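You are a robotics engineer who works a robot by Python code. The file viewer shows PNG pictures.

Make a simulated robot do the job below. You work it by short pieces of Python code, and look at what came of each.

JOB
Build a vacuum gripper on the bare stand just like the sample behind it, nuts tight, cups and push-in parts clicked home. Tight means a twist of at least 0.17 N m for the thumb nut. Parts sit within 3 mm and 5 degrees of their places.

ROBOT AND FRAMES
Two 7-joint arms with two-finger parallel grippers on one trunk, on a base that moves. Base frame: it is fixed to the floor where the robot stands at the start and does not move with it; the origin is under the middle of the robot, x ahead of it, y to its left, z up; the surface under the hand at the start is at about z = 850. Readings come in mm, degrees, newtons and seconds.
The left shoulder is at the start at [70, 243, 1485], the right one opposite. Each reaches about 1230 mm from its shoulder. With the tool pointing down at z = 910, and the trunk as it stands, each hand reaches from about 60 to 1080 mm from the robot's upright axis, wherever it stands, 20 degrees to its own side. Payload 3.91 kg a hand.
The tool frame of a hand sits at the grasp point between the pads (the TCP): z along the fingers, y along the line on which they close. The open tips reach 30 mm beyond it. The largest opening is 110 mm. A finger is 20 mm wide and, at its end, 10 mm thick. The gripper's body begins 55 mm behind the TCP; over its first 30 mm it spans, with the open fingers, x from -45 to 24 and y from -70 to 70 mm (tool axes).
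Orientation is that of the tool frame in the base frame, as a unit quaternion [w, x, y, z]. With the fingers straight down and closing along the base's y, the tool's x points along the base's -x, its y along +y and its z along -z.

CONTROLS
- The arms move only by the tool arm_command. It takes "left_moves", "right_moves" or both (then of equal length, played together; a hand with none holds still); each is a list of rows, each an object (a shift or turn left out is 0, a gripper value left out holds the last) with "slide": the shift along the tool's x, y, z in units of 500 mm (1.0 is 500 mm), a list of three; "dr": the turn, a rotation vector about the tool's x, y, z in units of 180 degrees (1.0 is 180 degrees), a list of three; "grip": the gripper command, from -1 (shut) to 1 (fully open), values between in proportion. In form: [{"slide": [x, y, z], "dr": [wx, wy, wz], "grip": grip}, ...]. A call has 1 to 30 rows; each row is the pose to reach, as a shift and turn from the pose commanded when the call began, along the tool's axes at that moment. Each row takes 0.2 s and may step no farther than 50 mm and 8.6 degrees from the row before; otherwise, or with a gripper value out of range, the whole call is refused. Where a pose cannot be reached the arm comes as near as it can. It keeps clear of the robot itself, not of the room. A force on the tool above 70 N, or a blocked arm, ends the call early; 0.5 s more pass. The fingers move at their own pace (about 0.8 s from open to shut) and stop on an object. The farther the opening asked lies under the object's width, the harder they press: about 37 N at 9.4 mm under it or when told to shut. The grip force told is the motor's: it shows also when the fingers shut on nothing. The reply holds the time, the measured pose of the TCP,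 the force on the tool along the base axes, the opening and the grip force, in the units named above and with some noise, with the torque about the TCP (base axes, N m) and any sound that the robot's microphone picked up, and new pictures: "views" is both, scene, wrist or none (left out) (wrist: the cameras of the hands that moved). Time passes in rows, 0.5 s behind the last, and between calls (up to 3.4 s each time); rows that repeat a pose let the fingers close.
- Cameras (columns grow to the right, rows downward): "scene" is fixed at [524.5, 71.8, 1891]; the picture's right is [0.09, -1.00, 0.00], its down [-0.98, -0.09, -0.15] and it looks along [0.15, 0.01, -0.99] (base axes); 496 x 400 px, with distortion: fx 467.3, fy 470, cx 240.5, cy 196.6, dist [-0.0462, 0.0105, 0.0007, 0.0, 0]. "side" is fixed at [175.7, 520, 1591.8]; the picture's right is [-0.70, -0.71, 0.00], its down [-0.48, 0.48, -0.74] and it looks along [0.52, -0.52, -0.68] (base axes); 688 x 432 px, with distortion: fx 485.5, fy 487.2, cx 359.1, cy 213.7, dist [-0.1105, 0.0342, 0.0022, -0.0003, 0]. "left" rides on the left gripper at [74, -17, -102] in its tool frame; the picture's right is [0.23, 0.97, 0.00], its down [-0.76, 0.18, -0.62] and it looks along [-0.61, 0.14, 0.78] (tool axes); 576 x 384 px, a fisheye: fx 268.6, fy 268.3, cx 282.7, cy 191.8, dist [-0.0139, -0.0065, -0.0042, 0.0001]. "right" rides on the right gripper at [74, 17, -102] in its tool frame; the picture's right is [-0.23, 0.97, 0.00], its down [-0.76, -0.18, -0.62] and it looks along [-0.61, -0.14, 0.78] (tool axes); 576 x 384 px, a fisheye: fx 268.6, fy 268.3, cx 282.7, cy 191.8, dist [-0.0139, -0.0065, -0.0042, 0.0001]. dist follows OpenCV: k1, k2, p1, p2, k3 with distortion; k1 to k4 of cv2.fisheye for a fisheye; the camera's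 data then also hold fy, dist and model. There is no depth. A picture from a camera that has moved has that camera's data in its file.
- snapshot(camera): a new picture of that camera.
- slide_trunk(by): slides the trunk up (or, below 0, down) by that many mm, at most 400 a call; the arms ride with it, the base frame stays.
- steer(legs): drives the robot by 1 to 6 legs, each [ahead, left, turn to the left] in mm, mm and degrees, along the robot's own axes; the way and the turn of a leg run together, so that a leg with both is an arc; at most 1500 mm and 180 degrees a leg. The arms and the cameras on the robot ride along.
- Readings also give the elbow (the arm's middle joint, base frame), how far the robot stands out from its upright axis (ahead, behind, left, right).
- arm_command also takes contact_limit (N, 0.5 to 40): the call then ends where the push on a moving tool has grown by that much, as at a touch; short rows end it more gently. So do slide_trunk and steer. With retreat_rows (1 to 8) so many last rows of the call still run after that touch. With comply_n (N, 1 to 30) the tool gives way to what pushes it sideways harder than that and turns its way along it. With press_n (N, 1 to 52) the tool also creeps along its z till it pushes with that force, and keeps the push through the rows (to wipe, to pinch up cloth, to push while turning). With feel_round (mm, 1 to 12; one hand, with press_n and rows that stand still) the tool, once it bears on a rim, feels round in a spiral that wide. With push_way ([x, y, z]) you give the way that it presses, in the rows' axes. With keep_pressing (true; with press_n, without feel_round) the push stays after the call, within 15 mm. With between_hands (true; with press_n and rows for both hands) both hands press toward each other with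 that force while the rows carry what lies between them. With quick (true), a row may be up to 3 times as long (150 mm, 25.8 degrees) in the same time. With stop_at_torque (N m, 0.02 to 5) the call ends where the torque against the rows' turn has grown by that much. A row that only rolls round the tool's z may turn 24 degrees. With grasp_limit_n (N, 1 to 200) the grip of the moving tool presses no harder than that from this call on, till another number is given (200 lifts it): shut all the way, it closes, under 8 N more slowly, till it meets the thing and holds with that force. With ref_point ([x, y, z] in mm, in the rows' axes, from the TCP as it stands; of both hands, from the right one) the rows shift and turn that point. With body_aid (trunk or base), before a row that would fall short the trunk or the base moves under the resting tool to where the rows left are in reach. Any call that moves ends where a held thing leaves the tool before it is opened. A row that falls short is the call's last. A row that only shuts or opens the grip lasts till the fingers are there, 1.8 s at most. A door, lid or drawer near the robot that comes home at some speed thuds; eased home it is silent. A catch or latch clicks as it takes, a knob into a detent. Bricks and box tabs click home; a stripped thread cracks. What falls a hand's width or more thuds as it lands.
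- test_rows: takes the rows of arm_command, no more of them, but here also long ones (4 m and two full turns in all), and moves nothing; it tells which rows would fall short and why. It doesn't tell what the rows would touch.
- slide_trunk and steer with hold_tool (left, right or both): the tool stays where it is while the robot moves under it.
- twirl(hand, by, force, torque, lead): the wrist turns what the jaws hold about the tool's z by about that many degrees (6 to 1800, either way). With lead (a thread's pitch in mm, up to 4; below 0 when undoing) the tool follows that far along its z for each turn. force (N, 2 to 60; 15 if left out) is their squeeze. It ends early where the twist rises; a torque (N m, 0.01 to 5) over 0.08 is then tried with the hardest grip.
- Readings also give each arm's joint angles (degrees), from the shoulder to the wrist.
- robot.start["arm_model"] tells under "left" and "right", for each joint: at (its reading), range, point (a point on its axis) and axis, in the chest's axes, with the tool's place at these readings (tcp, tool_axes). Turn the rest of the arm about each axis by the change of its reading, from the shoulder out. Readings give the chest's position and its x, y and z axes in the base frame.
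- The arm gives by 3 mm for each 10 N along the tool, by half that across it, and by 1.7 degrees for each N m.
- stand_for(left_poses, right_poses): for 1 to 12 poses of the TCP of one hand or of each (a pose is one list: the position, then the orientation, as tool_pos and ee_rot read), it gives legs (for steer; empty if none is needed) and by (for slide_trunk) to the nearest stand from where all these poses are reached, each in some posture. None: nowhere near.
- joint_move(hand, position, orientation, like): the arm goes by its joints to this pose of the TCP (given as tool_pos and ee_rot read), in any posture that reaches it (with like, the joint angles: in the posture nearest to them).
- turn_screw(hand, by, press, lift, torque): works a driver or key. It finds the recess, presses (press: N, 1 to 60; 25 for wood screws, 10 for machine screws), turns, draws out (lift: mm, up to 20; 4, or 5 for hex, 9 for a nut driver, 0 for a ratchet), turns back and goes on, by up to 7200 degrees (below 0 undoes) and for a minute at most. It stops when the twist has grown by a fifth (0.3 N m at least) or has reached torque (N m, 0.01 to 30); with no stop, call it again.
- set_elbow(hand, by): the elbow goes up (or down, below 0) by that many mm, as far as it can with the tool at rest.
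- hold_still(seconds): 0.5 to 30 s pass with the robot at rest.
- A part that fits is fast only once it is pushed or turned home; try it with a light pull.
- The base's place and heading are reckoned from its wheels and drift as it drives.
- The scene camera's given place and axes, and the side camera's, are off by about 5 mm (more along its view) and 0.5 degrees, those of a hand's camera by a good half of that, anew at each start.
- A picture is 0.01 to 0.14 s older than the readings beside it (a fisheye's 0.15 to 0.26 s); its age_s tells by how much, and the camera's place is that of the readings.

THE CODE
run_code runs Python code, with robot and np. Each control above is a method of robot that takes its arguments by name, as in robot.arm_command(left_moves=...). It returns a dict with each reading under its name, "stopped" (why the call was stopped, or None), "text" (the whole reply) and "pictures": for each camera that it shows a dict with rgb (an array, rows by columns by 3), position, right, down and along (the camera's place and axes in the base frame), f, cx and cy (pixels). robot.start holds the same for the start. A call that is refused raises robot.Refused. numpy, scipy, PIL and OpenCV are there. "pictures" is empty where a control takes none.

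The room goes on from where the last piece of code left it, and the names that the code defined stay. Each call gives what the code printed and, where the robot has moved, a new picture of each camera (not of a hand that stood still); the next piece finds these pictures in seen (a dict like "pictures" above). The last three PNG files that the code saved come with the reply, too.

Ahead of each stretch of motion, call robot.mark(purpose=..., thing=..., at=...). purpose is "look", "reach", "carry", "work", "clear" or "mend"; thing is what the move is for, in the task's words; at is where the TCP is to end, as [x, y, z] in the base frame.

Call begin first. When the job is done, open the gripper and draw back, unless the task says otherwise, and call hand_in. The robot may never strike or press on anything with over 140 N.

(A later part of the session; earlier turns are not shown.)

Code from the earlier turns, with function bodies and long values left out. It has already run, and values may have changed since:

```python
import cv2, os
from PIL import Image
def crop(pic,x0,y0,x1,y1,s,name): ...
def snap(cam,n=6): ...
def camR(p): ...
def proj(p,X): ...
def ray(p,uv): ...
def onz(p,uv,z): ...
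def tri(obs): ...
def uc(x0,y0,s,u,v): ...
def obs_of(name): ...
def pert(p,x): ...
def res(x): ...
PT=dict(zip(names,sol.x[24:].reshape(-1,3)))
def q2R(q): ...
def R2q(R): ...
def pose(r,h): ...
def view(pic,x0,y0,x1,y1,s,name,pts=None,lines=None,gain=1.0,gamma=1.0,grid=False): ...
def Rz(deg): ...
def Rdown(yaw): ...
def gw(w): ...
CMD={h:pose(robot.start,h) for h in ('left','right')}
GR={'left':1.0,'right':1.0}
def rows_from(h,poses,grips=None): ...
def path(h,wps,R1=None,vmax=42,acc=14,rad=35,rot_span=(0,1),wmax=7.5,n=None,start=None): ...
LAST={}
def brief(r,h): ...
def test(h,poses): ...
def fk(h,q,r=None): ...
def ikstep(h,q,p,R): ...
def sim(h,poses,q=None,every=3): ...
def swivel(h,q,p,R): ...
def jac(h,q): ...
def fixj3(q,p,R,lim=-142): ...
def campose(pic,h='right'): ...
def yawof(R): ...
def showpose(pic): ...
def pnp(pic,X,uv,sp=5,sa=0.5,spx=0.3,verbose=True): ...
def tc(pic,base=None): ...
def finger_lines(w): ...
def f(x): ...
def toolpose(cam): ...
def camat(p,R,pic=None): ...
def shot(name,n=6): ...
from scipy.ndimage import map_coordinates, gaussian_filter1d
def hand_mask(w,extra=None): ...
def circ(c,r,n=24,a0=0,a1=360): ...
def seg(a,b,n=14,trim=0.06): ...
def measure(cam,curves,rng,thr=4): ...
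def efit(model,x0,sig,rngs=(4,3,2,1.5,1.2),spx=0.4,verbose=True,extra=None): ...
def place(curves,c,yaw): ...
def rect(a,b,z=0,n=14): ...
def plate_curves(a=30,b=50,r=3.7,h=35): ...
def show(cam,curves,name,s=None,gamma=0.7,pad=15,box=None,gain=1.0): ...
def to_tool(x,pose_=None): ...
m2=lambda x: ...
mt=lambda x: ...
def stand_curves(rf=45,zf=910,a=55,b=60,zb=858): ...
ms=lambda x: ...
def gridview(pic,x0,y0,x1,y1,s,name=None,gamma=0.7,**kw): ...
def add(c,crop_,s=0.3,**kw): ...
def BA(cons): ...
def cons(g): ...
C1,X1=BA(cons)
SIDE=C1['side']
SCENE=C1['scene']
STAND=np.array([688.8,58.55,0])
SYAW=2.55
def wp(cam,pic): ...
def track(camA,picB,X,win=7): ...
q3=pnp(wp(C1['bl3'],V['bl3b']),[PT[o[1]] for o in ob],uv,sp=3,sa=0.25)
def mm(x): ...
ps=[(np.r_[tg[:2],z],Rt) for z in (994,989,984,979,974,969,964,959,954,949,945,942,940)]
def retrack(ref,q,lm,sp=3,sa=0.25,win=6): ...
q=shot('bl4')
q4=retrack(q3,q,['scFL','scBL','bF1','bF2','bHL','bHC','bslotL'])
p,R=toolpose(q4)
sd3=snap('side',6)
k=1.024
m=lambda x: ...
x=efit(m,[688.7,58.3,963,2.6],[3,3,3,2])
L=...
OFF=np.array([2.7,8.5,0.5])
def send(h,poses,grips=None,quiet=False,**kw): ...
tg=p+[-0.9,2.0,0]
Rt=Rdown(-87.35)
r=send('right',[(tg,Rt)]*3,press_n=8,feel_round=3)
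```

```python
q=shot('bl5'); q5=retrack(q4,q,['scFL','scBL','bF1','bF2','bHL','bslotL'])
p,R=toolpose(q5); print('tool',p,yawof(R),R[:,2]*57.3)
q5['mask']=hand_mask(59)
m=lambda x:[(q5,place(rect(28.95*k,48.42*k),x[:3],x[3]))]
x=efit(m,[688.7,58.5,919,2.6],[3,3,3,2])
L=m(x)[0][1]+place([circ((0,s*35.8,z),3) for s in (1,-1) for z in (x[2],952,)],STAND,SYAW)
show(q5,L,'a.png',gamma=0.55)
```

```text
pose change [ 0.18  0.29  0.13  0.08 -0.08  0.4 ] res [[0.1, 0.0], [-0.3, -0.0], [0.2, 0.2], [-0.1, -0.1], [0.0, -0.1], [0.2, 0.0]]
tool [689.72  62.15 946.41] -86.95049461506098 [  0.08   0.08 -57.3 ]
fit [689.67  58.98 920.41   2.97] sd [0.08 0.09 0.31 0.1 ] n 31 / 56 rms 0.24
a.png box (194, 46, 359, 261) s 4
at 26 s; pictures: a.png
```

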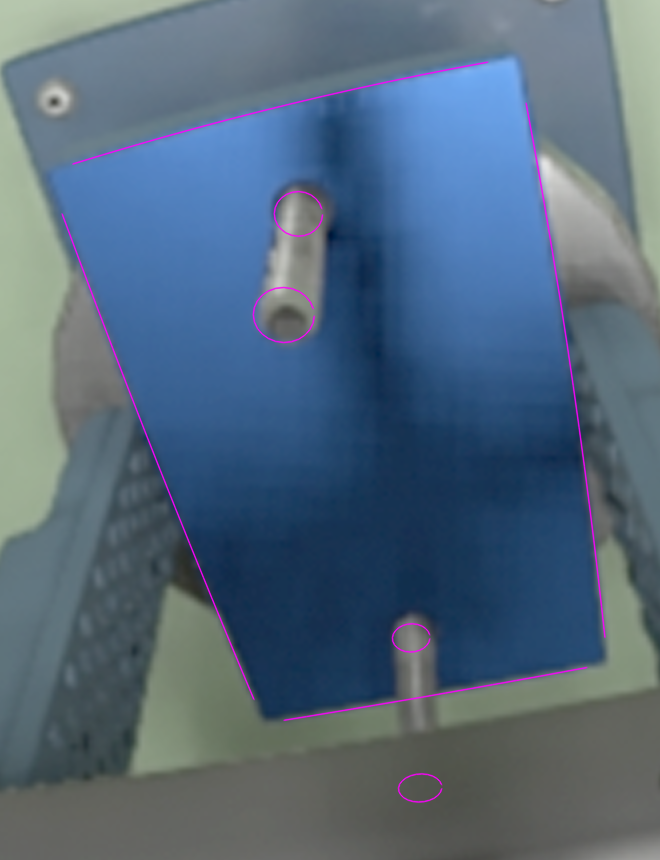

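```python
STAND=np.array([689.2,58.6,0]); SYAW=2.65
CMD['right']=(p,Rdown(-87.0))
robot.mark(purpose='clear',thing='blue plate',at=[689.7,62,990])
r=send('right',[CMD['right']],grips=[gw(66)],quiet=True)
robot.mark(purpose='reach',thing='red plate',at=[745.5,-204.5,890])
ps,u=path('right',[p+[0,0,55],[735,-150,985],[745.5,-204.5,950],[745.5,-204.5,918]],Rdown(-87.2),vmax=36,acc=12,rad=[35,50,25])
r=send('right',ps)
```

```text
t=31.0 right p=[ 744.5 -213.5  916.2] cmd=[ 745.5 -204.5  918. ] yaw=-87.1 z=[-0.006, -0.003, -1.0] F=[-0.6, 0.0, 0.3] T=[-0.03, 0.02, 0.0] w=66.6 gf=0.1 stop=None {}
at 31 s; pictures: scene, right, side
```

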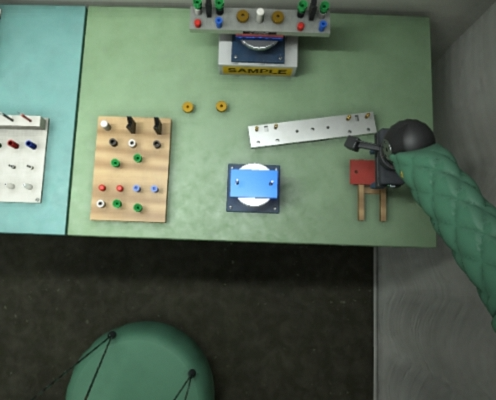

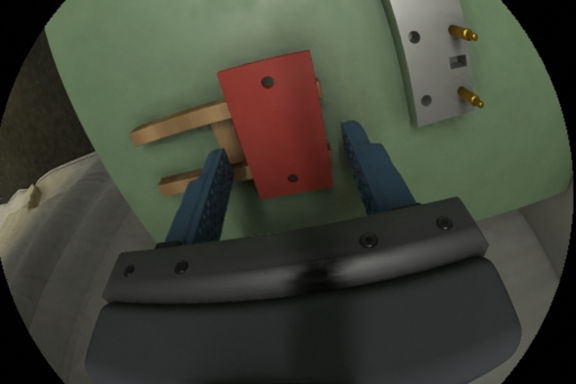

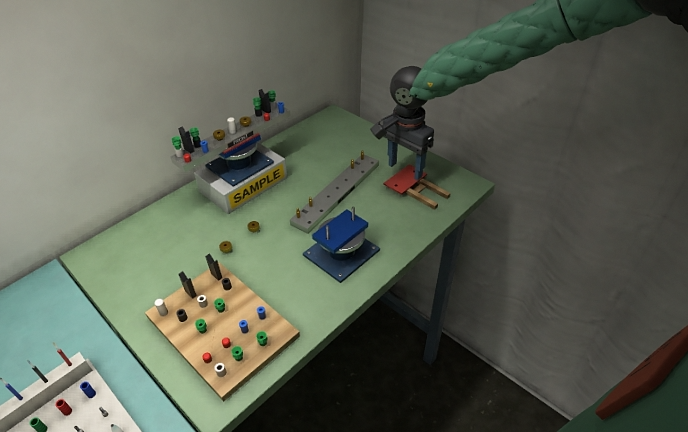

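```python
q=shot('rd1'); q['mask']=hand_mask(66)
m=lambda x:[(q,place(plate_curves(x[4],x[5],x[6],35*k),x[:3],x[3]))]
xr=efit(m,[745.5,-204.5,864,2.8,27.85,50.1,3.5],[3,3,3,2,.5,.5,.3],rngs=(6,4,3,2,1.5))
show(q,m(xr)[0][1],'a.png',pad=70,gamma=0.6)
view(snap('side',6),375,150,465,220,10,'b.png',gamma=0.6)
```

```text
fit [ 743.11 -206.1   864.38    2.38   27.88   50.23    3.65] sd [0.05 0.13 0.28 0.07 0.08 0.11 0.04] n 104 / 104 rms 0.21
a.png box (148, 0, 402, 268) s 3
at 31 s; pictures: a.png, b.png
```

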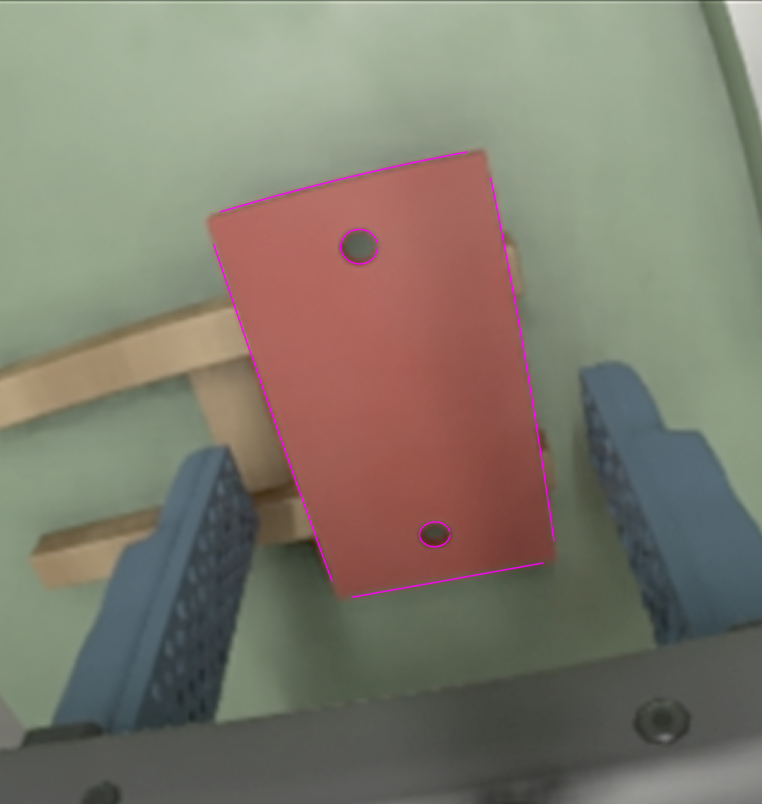

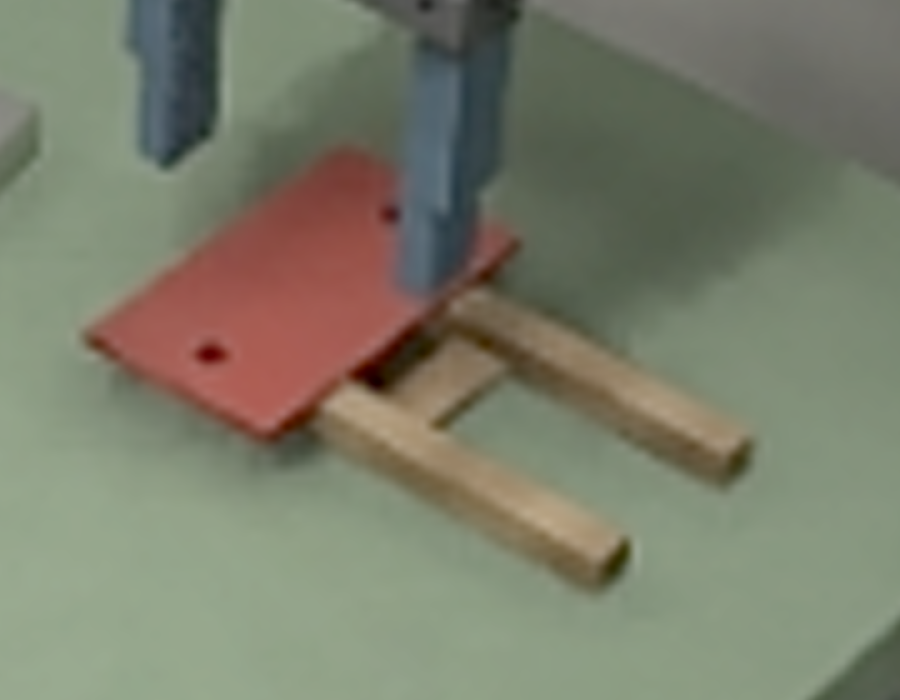

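```python
robot.mark(purpose='reach',thing='red plate',at=[743.1,-206,889])
tg=np.array([743.1,-206.0,889.0]); Rt=Rdown(-87.5)
ps,u=path('right',[tg+[0,0,15],tg],Rt,vmax=14,acc=7,rad=10)
r=send('right',ps+[ps[-1]],grips=[None]*len(ps)+[-1])
q=shot('rd2'); q['mask']=hand_mask(56)
m=lambda x:[(q,place(plate_curves(*xr[4:7],35*k),x[:3],x[3]))]
x=efit(m,xr[:4],[3,3,3,2]); HELD=to_tool(x[:3]); print(HELD)
if 52<r['right_grip_width']<58 and HELD[2]<27.5:
    robot.mark(purpose='carry',thing='red plate',at=[689.2,60,951])
    Rt=Rdown(-87.5+SYAW-x[3]); e=np.array([STAND[0],STAND[1],966])-Rt@HELD
    ps,u=path('right',[tg+[0,0,60],[705,-70,1005],e+[0,0,14],e],Rt,vmax=36,acc=9,rad=[55,55,14])
    r=send('right',ps)
```

```text
t=33.4 right p=[ 740.6 -211.9  888.2] cmd=[ 743.1 -206.   889. ] yaw=-87.6 z=[0.001, -0.001, -1.0] F=[-1.2, 0.1, 1.3] T=[-0.01, -0.05, 0.02] w=54.7 gf=36.9 stop=None {}
fit [ 742.93 -207.75  864.63    2.52] sd [0.05 0.06 0.15 0.06] n 79 / 104 rms 0.15
[-1.74 -0.25 24.37]
t=37.2 right p=[685.6  54.  988.2] cmd=[689.37  60.35 990.37] yaw=-87.6 z=[0.0, -0.003, -1.0] F=[-0.1, 0.0, 0.0] T=[0.0, -0.01, -0.02] w=54.7 gf=36.7 stop=None {}
at 37 s; pictures: scene, right, side
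```

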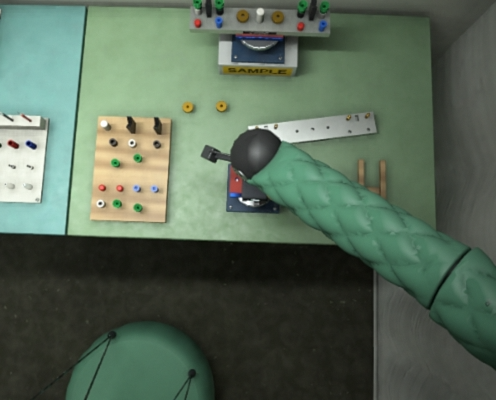

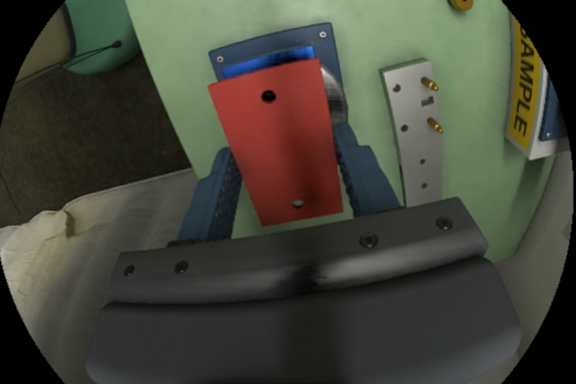

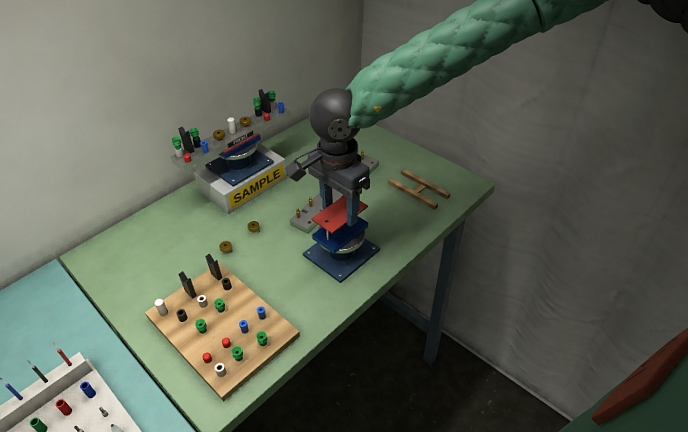

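```python
q=shot('rd3'); q6=retrack(q4,q,['scFL','scBL','bF1','bF2','bHL','bHC','bslotL'])
p,R=toolpose(q6); print('tool',p,yawof(R),R[:,2]*57.3)
q6['mask']=hand_mask(55)
m=lambda x:[(q6,place(plate_curves(*xr[4:7],35*k),x[:3],x[3]))]
x=efit(m,np.r_[p+R@HELD,2.6],[3,3,3,2]); print('offset',x[:2]-STAND[:2],x[3]-SYAW)
```

```text
pose change [-0.21  0.59 -1.01 -0.03 -0.05 -0.03] res [[0.0, -0.1], [-0.0, 0.1], [-0.1, -0.0], [-0.0, -0.0], [0.0, -0.0], [0.1, 0.0], [-0.0, 0.1]]
tool [689.21  60.88 989.39] -87.39950640099057 [  0.05  -0.03 -57.3 ]
fit [689.03  59.01 964.68   2.62] sd [0.05 0.07 0.15 0.07] n 75 / 104 rms 0.25
offset [-0.17  0.41] -0.03491013230601414
at 37 s; pictures: none, as the robot has not moved
```

```python
CMD['right']=(p,Rdown(-87.4))
robot.mark(purpose='carry',thing='red plate',at=[689.3,60.6,950])
tg=p+[0.1,-0.2,0]
ps=[(np.r_[tg[:2],z],CMD['right'][1]) for z in (985,980,975,970,965,960,955,952,949.5,947.5)]
r=send('right',ps,contact_limit=7)
```

```text
t=39.8 right p=[687.6  53.1 953.6] cmd=[689.31  60.68 954.05] yaw=-87.6 z=[0.0, -0.003, -1.0] F=[-1.0, -2.0, 5.0] T=[-0.05, -0.1, -0.05] w=54.7 gf=36.9 stop=stopped in row 10 (right hand): the force on the tool changed by as much as was asked; the commanded pose now lies on the row's line, as far along as the tool got {}
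at 40 s; pictures: scene, right, side
```

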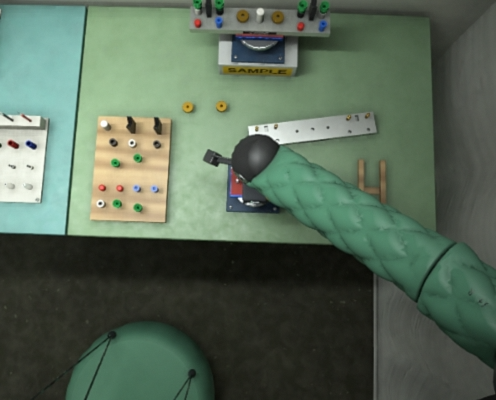

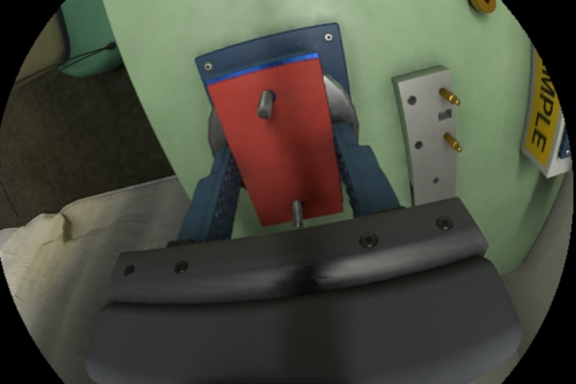

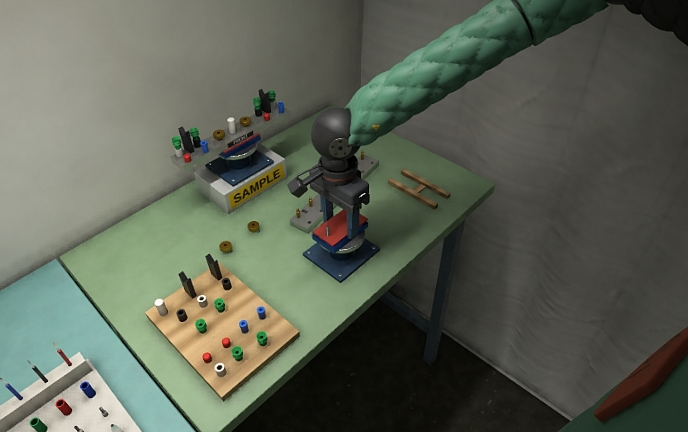

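```python
q=shot('rd4'); q7=retrack(q5,q,['scFL','scBL','bF1','bF2','bHL','bslotL'])
p,R=toolpose(q7); print('tool',p,yawof(R),R[:,2]*57.3,'plate top',(p+R@HELD))
CMD['right']=(p,Rdown(-87.4))
if p[2]<956:
    robot.mark(purpose='clear',thing='red plate',at=[689.3,60.6,990])
    r=send('right',[(p+[0,0,0.5],CMD['right'][1])],grips=[gw(64)],quiet=True)
    robot.mark(purpose='reach',thing='bar',at=[833.7,-65,884])
    ps,u=path('right',[p+[0,0,50],[815,-50,975],[833.7,-65,950],[833.7,-65,918]],Rdown(-78.2),vmax=34,acc=12,rad=[35,40,20],rot_span=(0.15,0.85))
    r=send('right',ps)
```

```text
pose change [ 0.95 -1.1  -0.87 -0.01 -0.04 -0.08] res [[-0.0, -0.1], [0.0, 0.1], [-0.0, -0.0], [-0.0, -0.0], [0.0, -0.0], [0.0, 0.1]]
tool [690.23  59.59 953.18] -87.47613017431097 [  0.04  -0.01 -57.3 ] plate top [690.08  57.83 928.81]
t=42.8 right p=[830.6 -70.5 917.3] cmd=[833.7 -65.  918. ] yaw=-78.1 z=[-0.001, -0.002, -1.0] F=[0.3, 0.6, -0.6] T=[-0.02, 0.03, 0.01] w=63.7 gf=0.0 stop=None {}
at 43 s; pictures: scene, right, side
```

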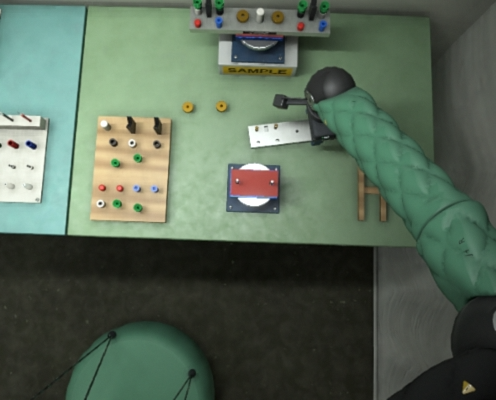

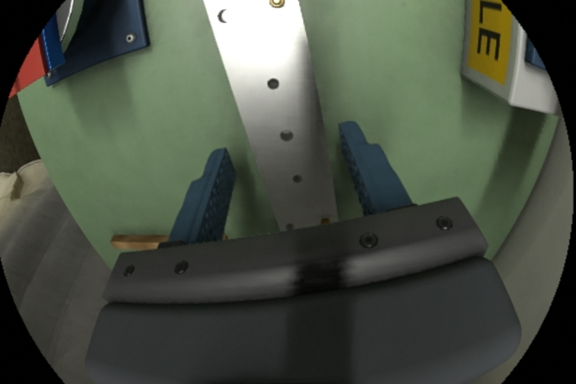

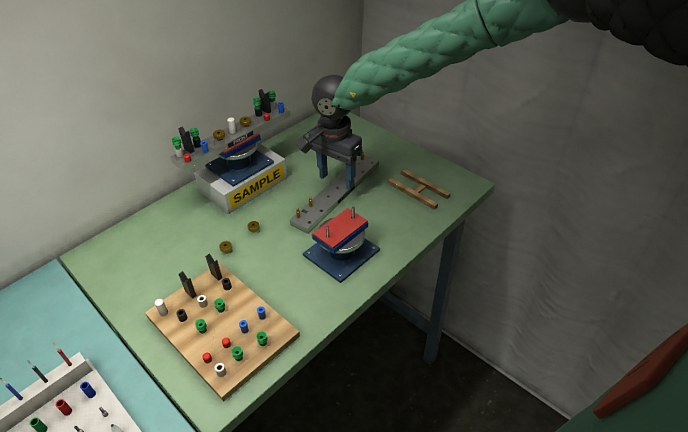

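```python
q=shot('br1'); q['mask']=hand_mask(64)
def bar_top(a=25,h=35.85,rs=3.6,rc=4,fx=-14,fy=83.9,y0=-75,y1=85):
    return [seg((a,y0+25,0),(a,55,0),20),seg((-a,y0,0),(-a,y1,0),24),circ((0,h,0),rs),circ((0,-h,0),rs),circ((0,0,0),rc)]
m=lambda x:[(q,place(bar_top(x[4],35*k,x[5],x[6]),x[:3],x[3]))]
print(onz(q,[(273,83.5),(286.5,135),(297,178.5)],865.2))
c0=onz(q,[(273,83.5),(286.5,135),(297,178.5)],865.2).mean(0)
xbar=efit(m,[*c0,11.8,25,3.6,4],[3,3,3,2,1,.5,.5])
show(q,m(xbar)[0][1],'a.png',box=(180,0,380,245))
view(snap('side',6),290,190,390,290,9,'b.png',gamma=0.6)
```

```text
[[ 827.93  -32.85  865.2 ]
 [ 835.1   -67.59  865.2 ]
 [ 841.92 -102.32  865.2 ]]
fit [834.86 -68.43 863.42  11.51  25.06   3.31   4.08] sd [0.04 0.13 0.28 0.07 0.07 0.04 0.06] n 106 / 116 rms 0.16
a.png box (180, 0, 380, 245) s 3
at 43 s; pictures: a.png, b.png
```

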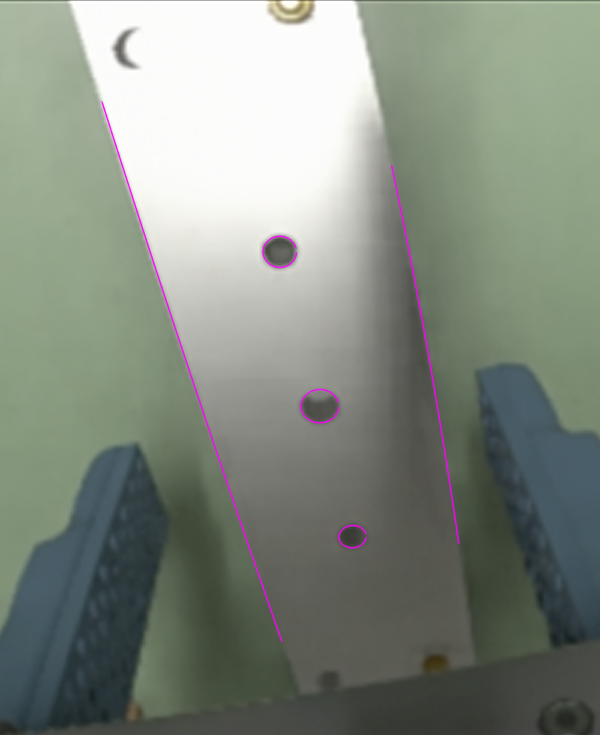

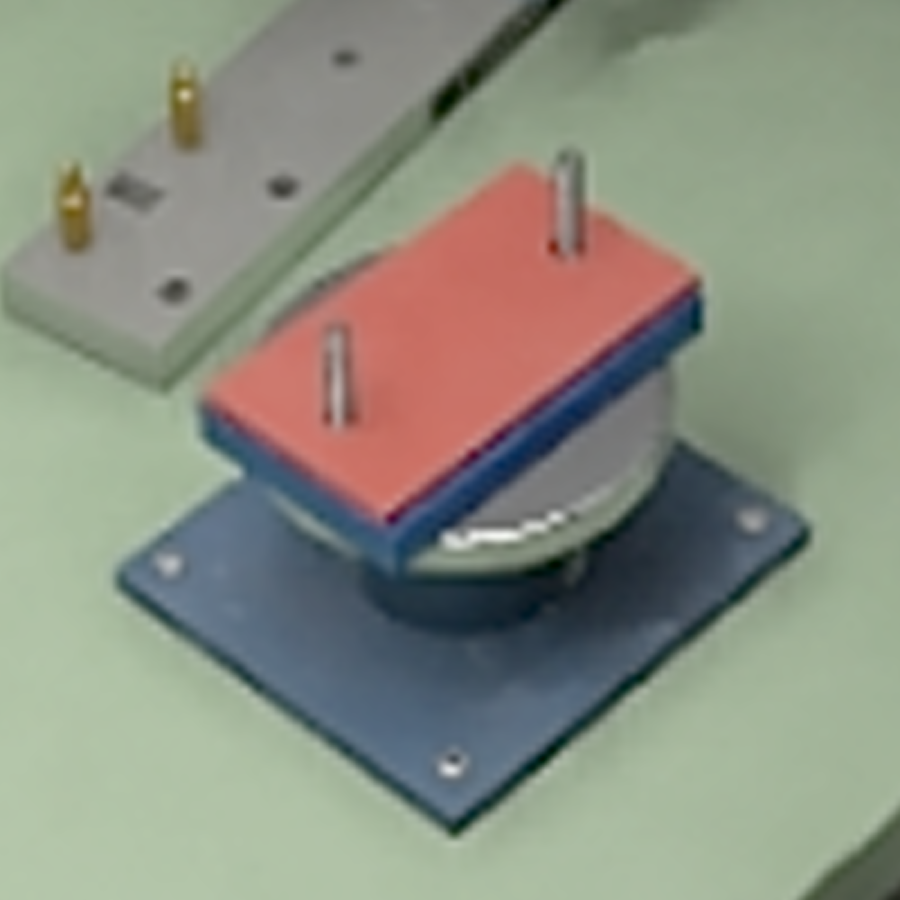

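```python
robot.mark(purpose='reach',thing='bar',at=[834.9,-67.8,884.5])
tg=np.array([834.8,-67.8,884.5]); Rt=Rdown(-78.45)
ps,u=path('right',[tg+[0,0,15],tg],Rt,vmax=14,acc=7,rad=10)
r=send('right',ps+[ps[-1]],grips=[None]*len(ps)+[-1])
q=shot('br2'); q['mask']=hand_mask(50)
m=lambda x:[(q,place(bar_top(xbar[4],35*k,xbar[5],xbar[6],y0=-55,y1=70),x[:3],x[3]))]
x=efit(m,xbar[:4],[3,3,3,2]); HELD=to_tool(x[:3]); print(HELD); dy=x[3]-(-78.45)
if 47<r['right_grip_width']<53:
    robot.mark(purpose='carry',thing='bar',at=[689.2,59,961])
    Rt=Rdown(SYAW-dy); e=np.array([STAND[0],STAND[1],953.5+9+16])-Rt@HELD
    ps,u=path('right',[tg+[0,0,125],e+[0,0,18],e],Rt,vmax=28,acc=7,rad=[50,16],rot_span=(0.3,0.9))
    r=send('right',ps)
```

```text
t=45.0 right p=[833.8 -73.9 883.4] cmd=[834.8 -67.8 884.5] yaw=-78.1 z=[-0.004, -0.002, -1.0] F=[-1.0, 1.1, 3.5] T=[0.06, -0.23, 0.03] w=49.6 gf=37.1 stop=None {}
fit [834.61 -68.42 864.02  11.4 ] sd [0.03 0.09 0.15 0.06] n 95 / 116 rms 0.16
[-0.57 -0.31 20.48]
t=48.5 right p=[687.   54.2 997.2] cmd=[689.48  59.19 998.98] yaw=-87.0 z=[0.0, 0.0, -1.0] F=[0.0, 0.0, -4.8] T=[0.0, 0.01, 0.0] w=49.6 gf=37.1 stop=None {}
at 48 s; pictures: scene, right, side
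```

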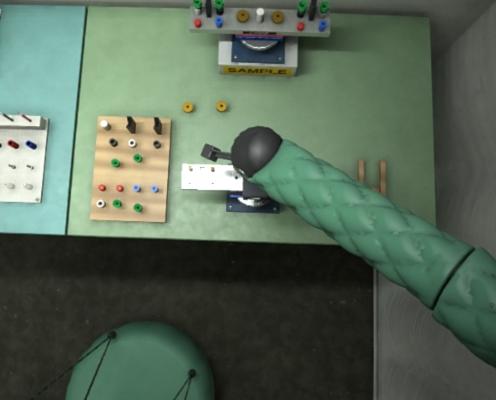

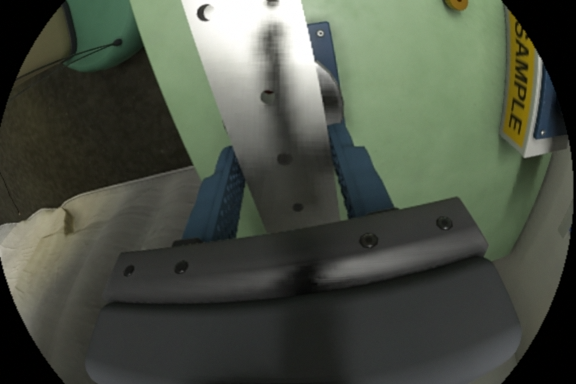

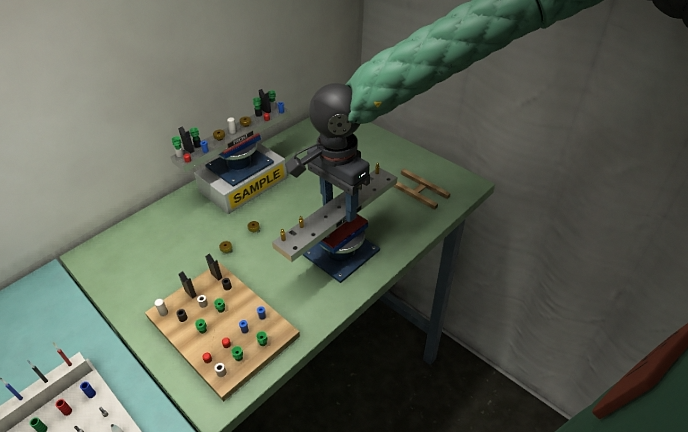

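```python
def onx(p,uv,x):
    d=ray(p,uv)[0]; o=np.asarray(p['position']); return o+d*(x-o[0])/d[0]
ex={'e_cor':onz(q3,(329,23),857),'e_nut':onz(q3,(457,7),862),'e_S':onx(q3,(522,35),945),'e_M':onx(q3,(521,72),946),'e_E':onx(q3,(514,126),948),
    'e_box':onz(q3,(524,154),912),'e_scr':onz(q3,(542,133),919),'e_base':onz(q3,(118,43),250),'e_wall':onz(q3,(70,212),0)}
PT.update(ex)
q=shot('br3'); q8=retrack(q3,q,['scBL']+list(ex),win=5)
p,R=toolpose(q8); print('tool',p,yawof(R),R[:,2]*57.3)
q8['mask']=hand_mask(50)
m=lambda x:[(q8,place(bar_top(xbar[4],35*k,xbar[5],xbar[6],y0=-55,y1=70),x[:3],x[3]))]
x=efit(m,np.r_[p+R@HELD,2.6],[3,3,3,2]); print('offset',x[:2]-STAND[:2],x[3]-SYAW)
show(q8,m(x)[0][1],'a.png',box=(160,0,380,245))
# bar layout in its own frame
bc=(PT['bHL']+PT['bHR']+PT['bHC'])/3; d=PT['bF1']-PT['bF4']; by=np.degrees(np.arctan2(-d[0],d[1]))
BL={n:Rz(-by)@(PT[n]-bc) for n in ['bF1','bF2','bF3','bF4','bHL','bHC','bHR','pin1','pin2','pin3','pin4','bslotL','bslotR','bcFL','bcBL','bcFR']}
for n in BL: print(n,BL[n])
sd=wp(SIDE,snap('side',6))
view(sd,265,155,405,275,8,'b.png',gamma=0.7,pts=[Rz(x[3])@v+x[:3] for v in BL.values()])
```

```text
pose change [ 0.    1.07 -1.99 -0.09 -0.17  0.45] res [[-0.0, -0.0], [-0.1, -0.0], [0.1, 0.1], [-0.3, 0.1], [-0.0, -0.0], [0.0, 0.0], [0.1, -0.0], [0.2, -0.1], [-0.0, 0.0], [0.1, -0.1]]
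tool [690.36  60.   997.08] -86.74890188380597 [  0.17  -0.09 -57.3 ]
fit [690.24  59.48 976.71   3.14] sd [0.04 0.1  0.16 0.06] n 90 / 116 rms 0.21
offset [1.04 0.88] 0.48876275647810896
a.png box (160, 0, 380, 245) s 3
bF1 [-15.35 126.99  -0.  ]
bF2 [-15.54  83.39   0.01]
bF3 [-15.38 -83.93   0.  ]
bF4 [ -15.35 -127.42   -0.  ]
bHL [-0.06 35.73  0.  ]
bHC [ 0.1  -0.12 -0.  ]
bHR [ -0.04 -35.61   0.  ]
pin1 [ 13.59 127.06  25.52]
pin2 [13.6  83.63 25.51]
pin3 [ 12.99 -81.77  25.52]
pin4 [  12.96 -125.73   25.52]
bslotL [ 14.01 105.19   0.43]
bslotR [  14.75 -105.9    -0.7 ]
bcFL [-25.47 144.83   0.61]
bcBL [ 24.56 145.32  -0.16]
bcFR [ -23.44 -145.78   -2.55]
at 48 s; pictures: a.png, b.png
```

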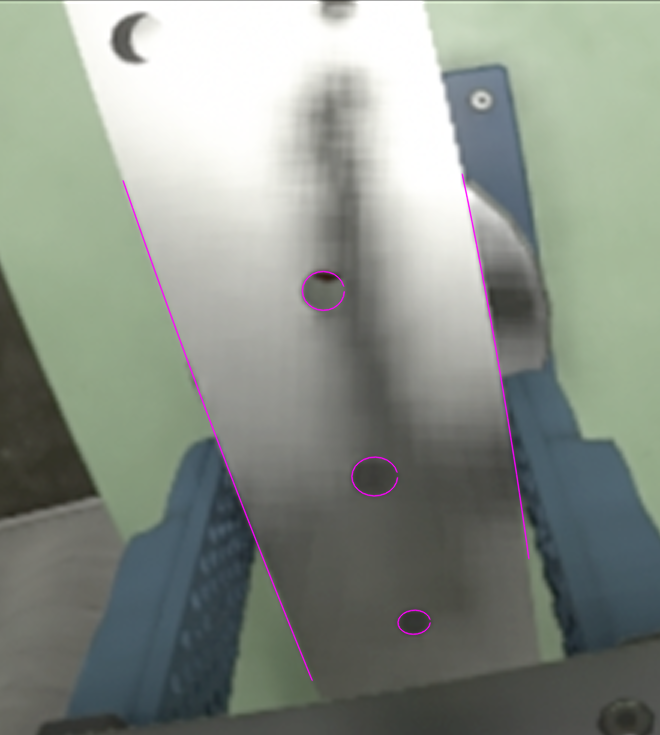

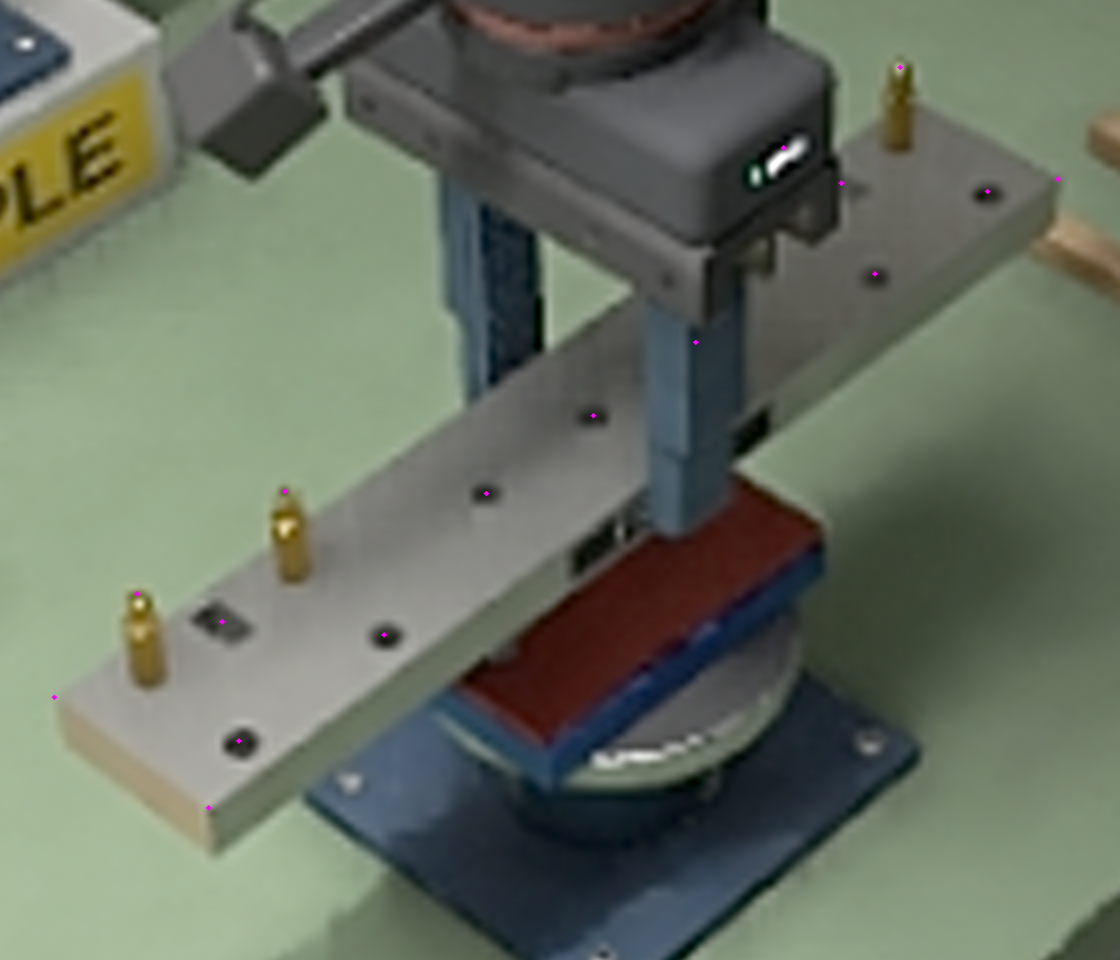

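```python
CMD['right']=(p,Rdown(-86.75))
robot.mark(purpose='carry',thing='bar',at=[689.3,59.4,960])
tg=p+[-1.05,-0.6,0]; Rt=Rdown(-87.2)
ps=[(np.r_[tg[:2],z],Rt) for z in (994,990,986,981,976,971,966,962,959,956,954)]
r=send('right',ps,contact_limit=12)
```

```text
t=51.3 right p=[686.3  52.4 959.3] cmd=[689.31  59.4  959.79] yaw=-87.4 z=[-0.004, -0.002, -1.0] F=[0.8, -1.6, -4.9] T=[-0.07, 0.03, -0.03] w=49.6 gf=36.6 stop=stopped in row 11 (right hand): the force on the tool changed by as much as was asked; the commanded pose now lies on the row's line, as far along as the tool got {}
at 51 s; pictures: scene, right, side
```

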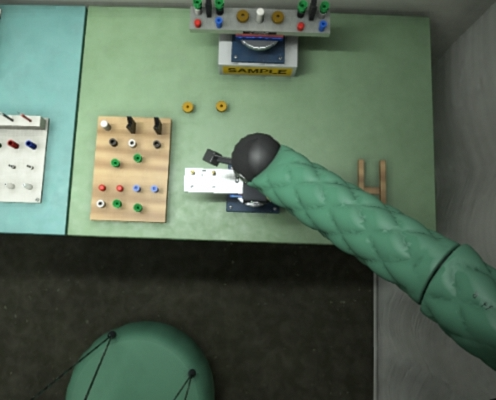

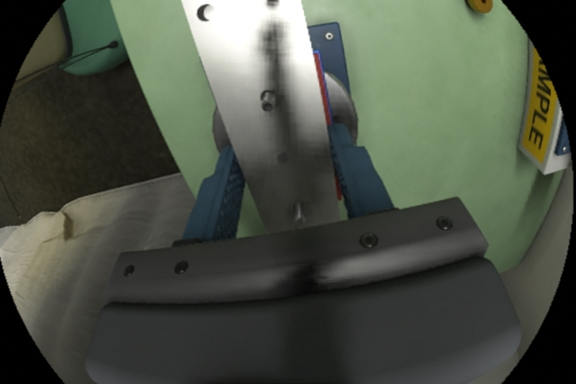

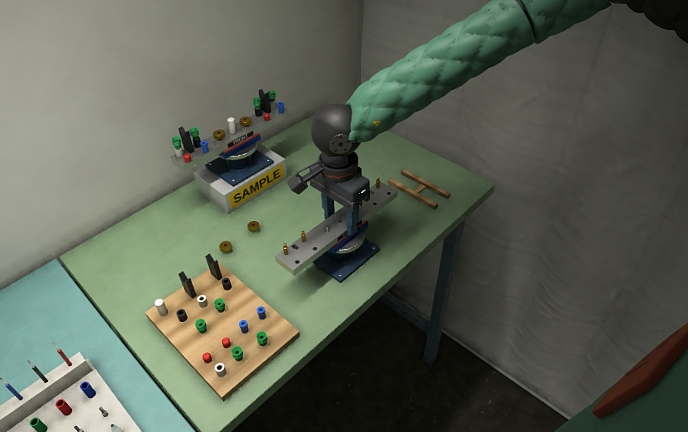

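```python
q=shot('br4'); q9=retrack(q8,q,['scBL','e_cor','e_M','e_E','e_box','e_scr','e_base','e_wall'],win=5,sa=0.2)
p,R=toolpose(q9); print('tool',p,yawof(R),R[:,2]*57.3)
q9['mask']=hand_mask(50)
m=lambda x:[(q9,place(bar_top(xbar[4],35*k,xbar[5],xbar[6],y0=-55,y1=70),x[:3],x[3]))]
x=efit(m,np.r_[p+R@HELD,2.6],[3,3,3,2]); print('offset',x[:2]-STAND[:2],x[3]-SYAW)
nA=tri([(SCENE,uc(80,95,8,1132,87)),(SIDE,uc(210,205,14,606,274)),(C1['r1'],uc(170,0,7,121,971))]); nB=tri([(SCENE,uc(80,95,8,861,93)),(SIDE,uc(210,205,14,214,561)),(C1['r1'],uc(170,0,7,354,878))]); print(nA,nB)
nA,nB=nA[0],nB[0]
CMD['right']=(p,Rdown(-87.2))
if x[2]<941.5:
    robot.mark(purpose='clear',thing='bar',at=[689.3,59.4,1010])
    r=send('right',[CMD['right']],grips=[gw(59)],quiet=True)
    robot.mark(purpose='reach',thing='thumb nut',at=[nA[0],nA[1],886])
    ps,u=path('right',[p+[0,0,68],[nA[0]-20,nA[1]-10,1010],[nA[0],nA[1],960],[nA[0],nA[1],920]],Rdown(-87.2),vmax=34,acc=12,rad=[25,45,20])
    r=send('right',ps,grips=[gw(59 if a<0.3 else 38) for a in u])
```

```text
pose change [-0.88 -0.01  1.65 -0.01  0.02  0.13] res [[-0.0, -0.2], [-0.0, 0.0], [0.3, 0.5], [0.2, -0.1], [-0.0, -0.0], [-0.8, -0.1], [-0.1, 0.1], [0.1, 0.0]]
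tool [688.56  59.35 961.45] -87.07498627654834 [ -0.02  -0.01 -57.3 ]
fit [688.39  59.01 940.93   2.81] sd [0.06 0.1  0.2  0.08] n 69 / 116 rms 0.23
offset [-0.81  0.41] 0.15541502848475997
(array([870.9 , 147.59, 866.02]), [array([-0.2,  0. ]), array([0.2, 0.2]), array([-0.1,  0.3])]) (array([862.67, 224.84, 866.13]), [array([-0.1,  0. ]), array([0.1, 0. ]), array([0.1, 0.2])])
t=55.6 right p=[868.5 139.3 919.3] cmd=[870.9  147.59 920.  ] yaw=-87.4 z=[-0.003, -0.003, -1.0] F=[0.6, 0.4, -0.2] T=[0.0, 0.03, -0.02] w=38.1 gf=0.1 stop=None {}
at 56 s; pictures: scene, right, side
```

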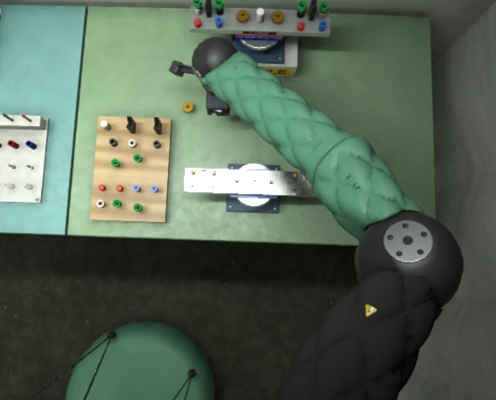

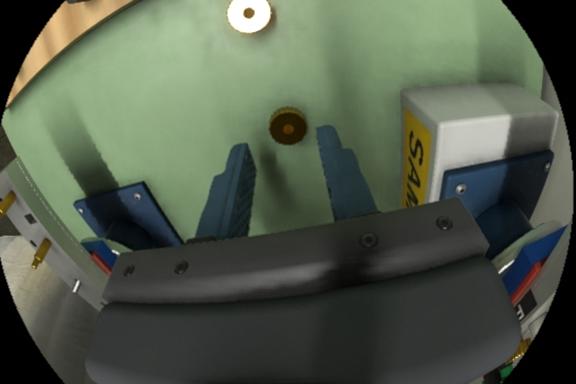

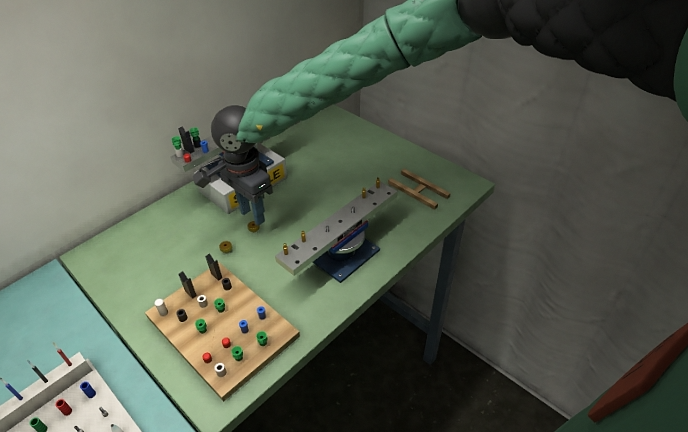

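```python
q=shot('nA1'); q['mask']=hand_mask(38)
a=view(q,255,95,320,160,10,None,gamma=0.5); b=view(q,218,0,283,65,10,None,gamma=1)
Image.fromarray(np.hstack([a,b])).save('a.png')
print(onz(q,(288.3,129.2),866),onz(q,(248.6,12.7),866),nA,nB)
view(snap('side',6),205,160,305,270,9,'b.png',gamma=0.6)
```

```text
[873.66 148.14 866.  ] [865.41 225.18 866.  ] [870.9  147.59 866.02] [862.67 224.84 866.13]
at 56 s; pictures: a.png, b.png
```

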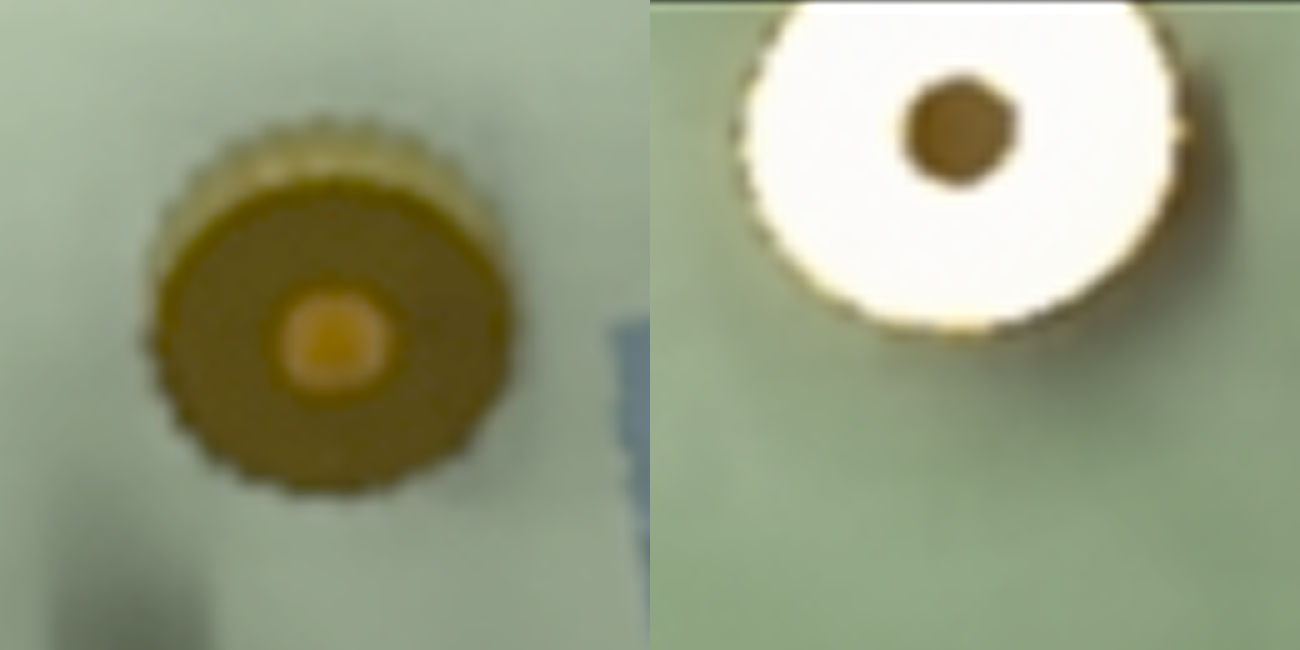

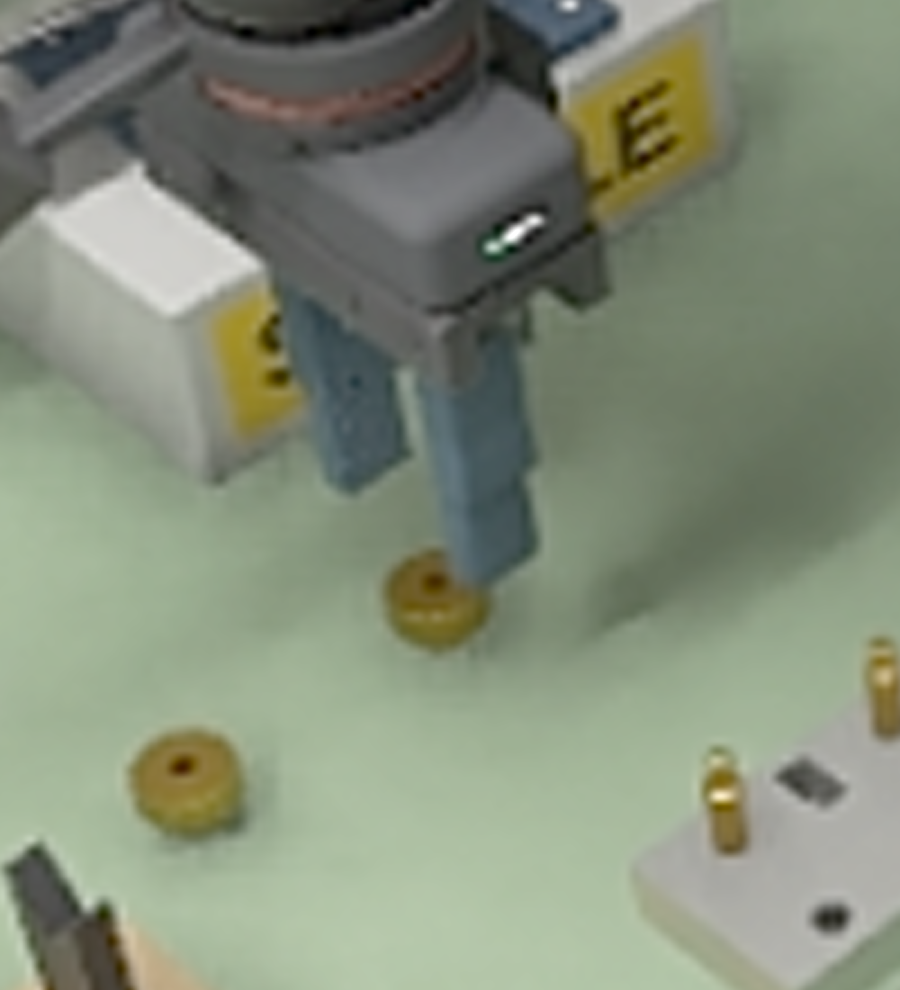

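```python
BAR=np.array([688.7,58.8,940.3]); BYAW=2.75
def barpt(x,y,z=0): return BAR+Rz(BYAW)@np.array([x,y,z])
robot.mark(purpose='reach',thing='thumb nut',at=[873.6,148.1,887.5])
tg=np.array([873.6,148.1,887.5]); Rt=CMD['right'][1]
ps,u=path('right',[tg+[0,0,15],tg],Rt,vmax=14,acc=7,rad=10)
r=send('right',ps+[ps[-1]],grips=[None]*len(ps)+[-1])
q=shot('nA2'); q['mask']=hand_mask(24)
view(q,245,110,345,210,10,'a.png',gamma=0.5,lines=[circ((873.6,148.1,866),12,48,0,359.9),circ((873.6,148.1,866),3,48,0,359.9)])
```

```text
t=57.4 right p=[870.6 139.7 885.2] cmd=[873.6 148.1 887.5] yaw=-87.4 z=[-0.004, -0.004, -1.0] F=[-1.3, 0.1, -0.3] T=[-0.02, -0.03, -0.01] w=23.6 gf=37.0 stop=None {}
at 57 s; pictures: scene, right, side, a.png
```

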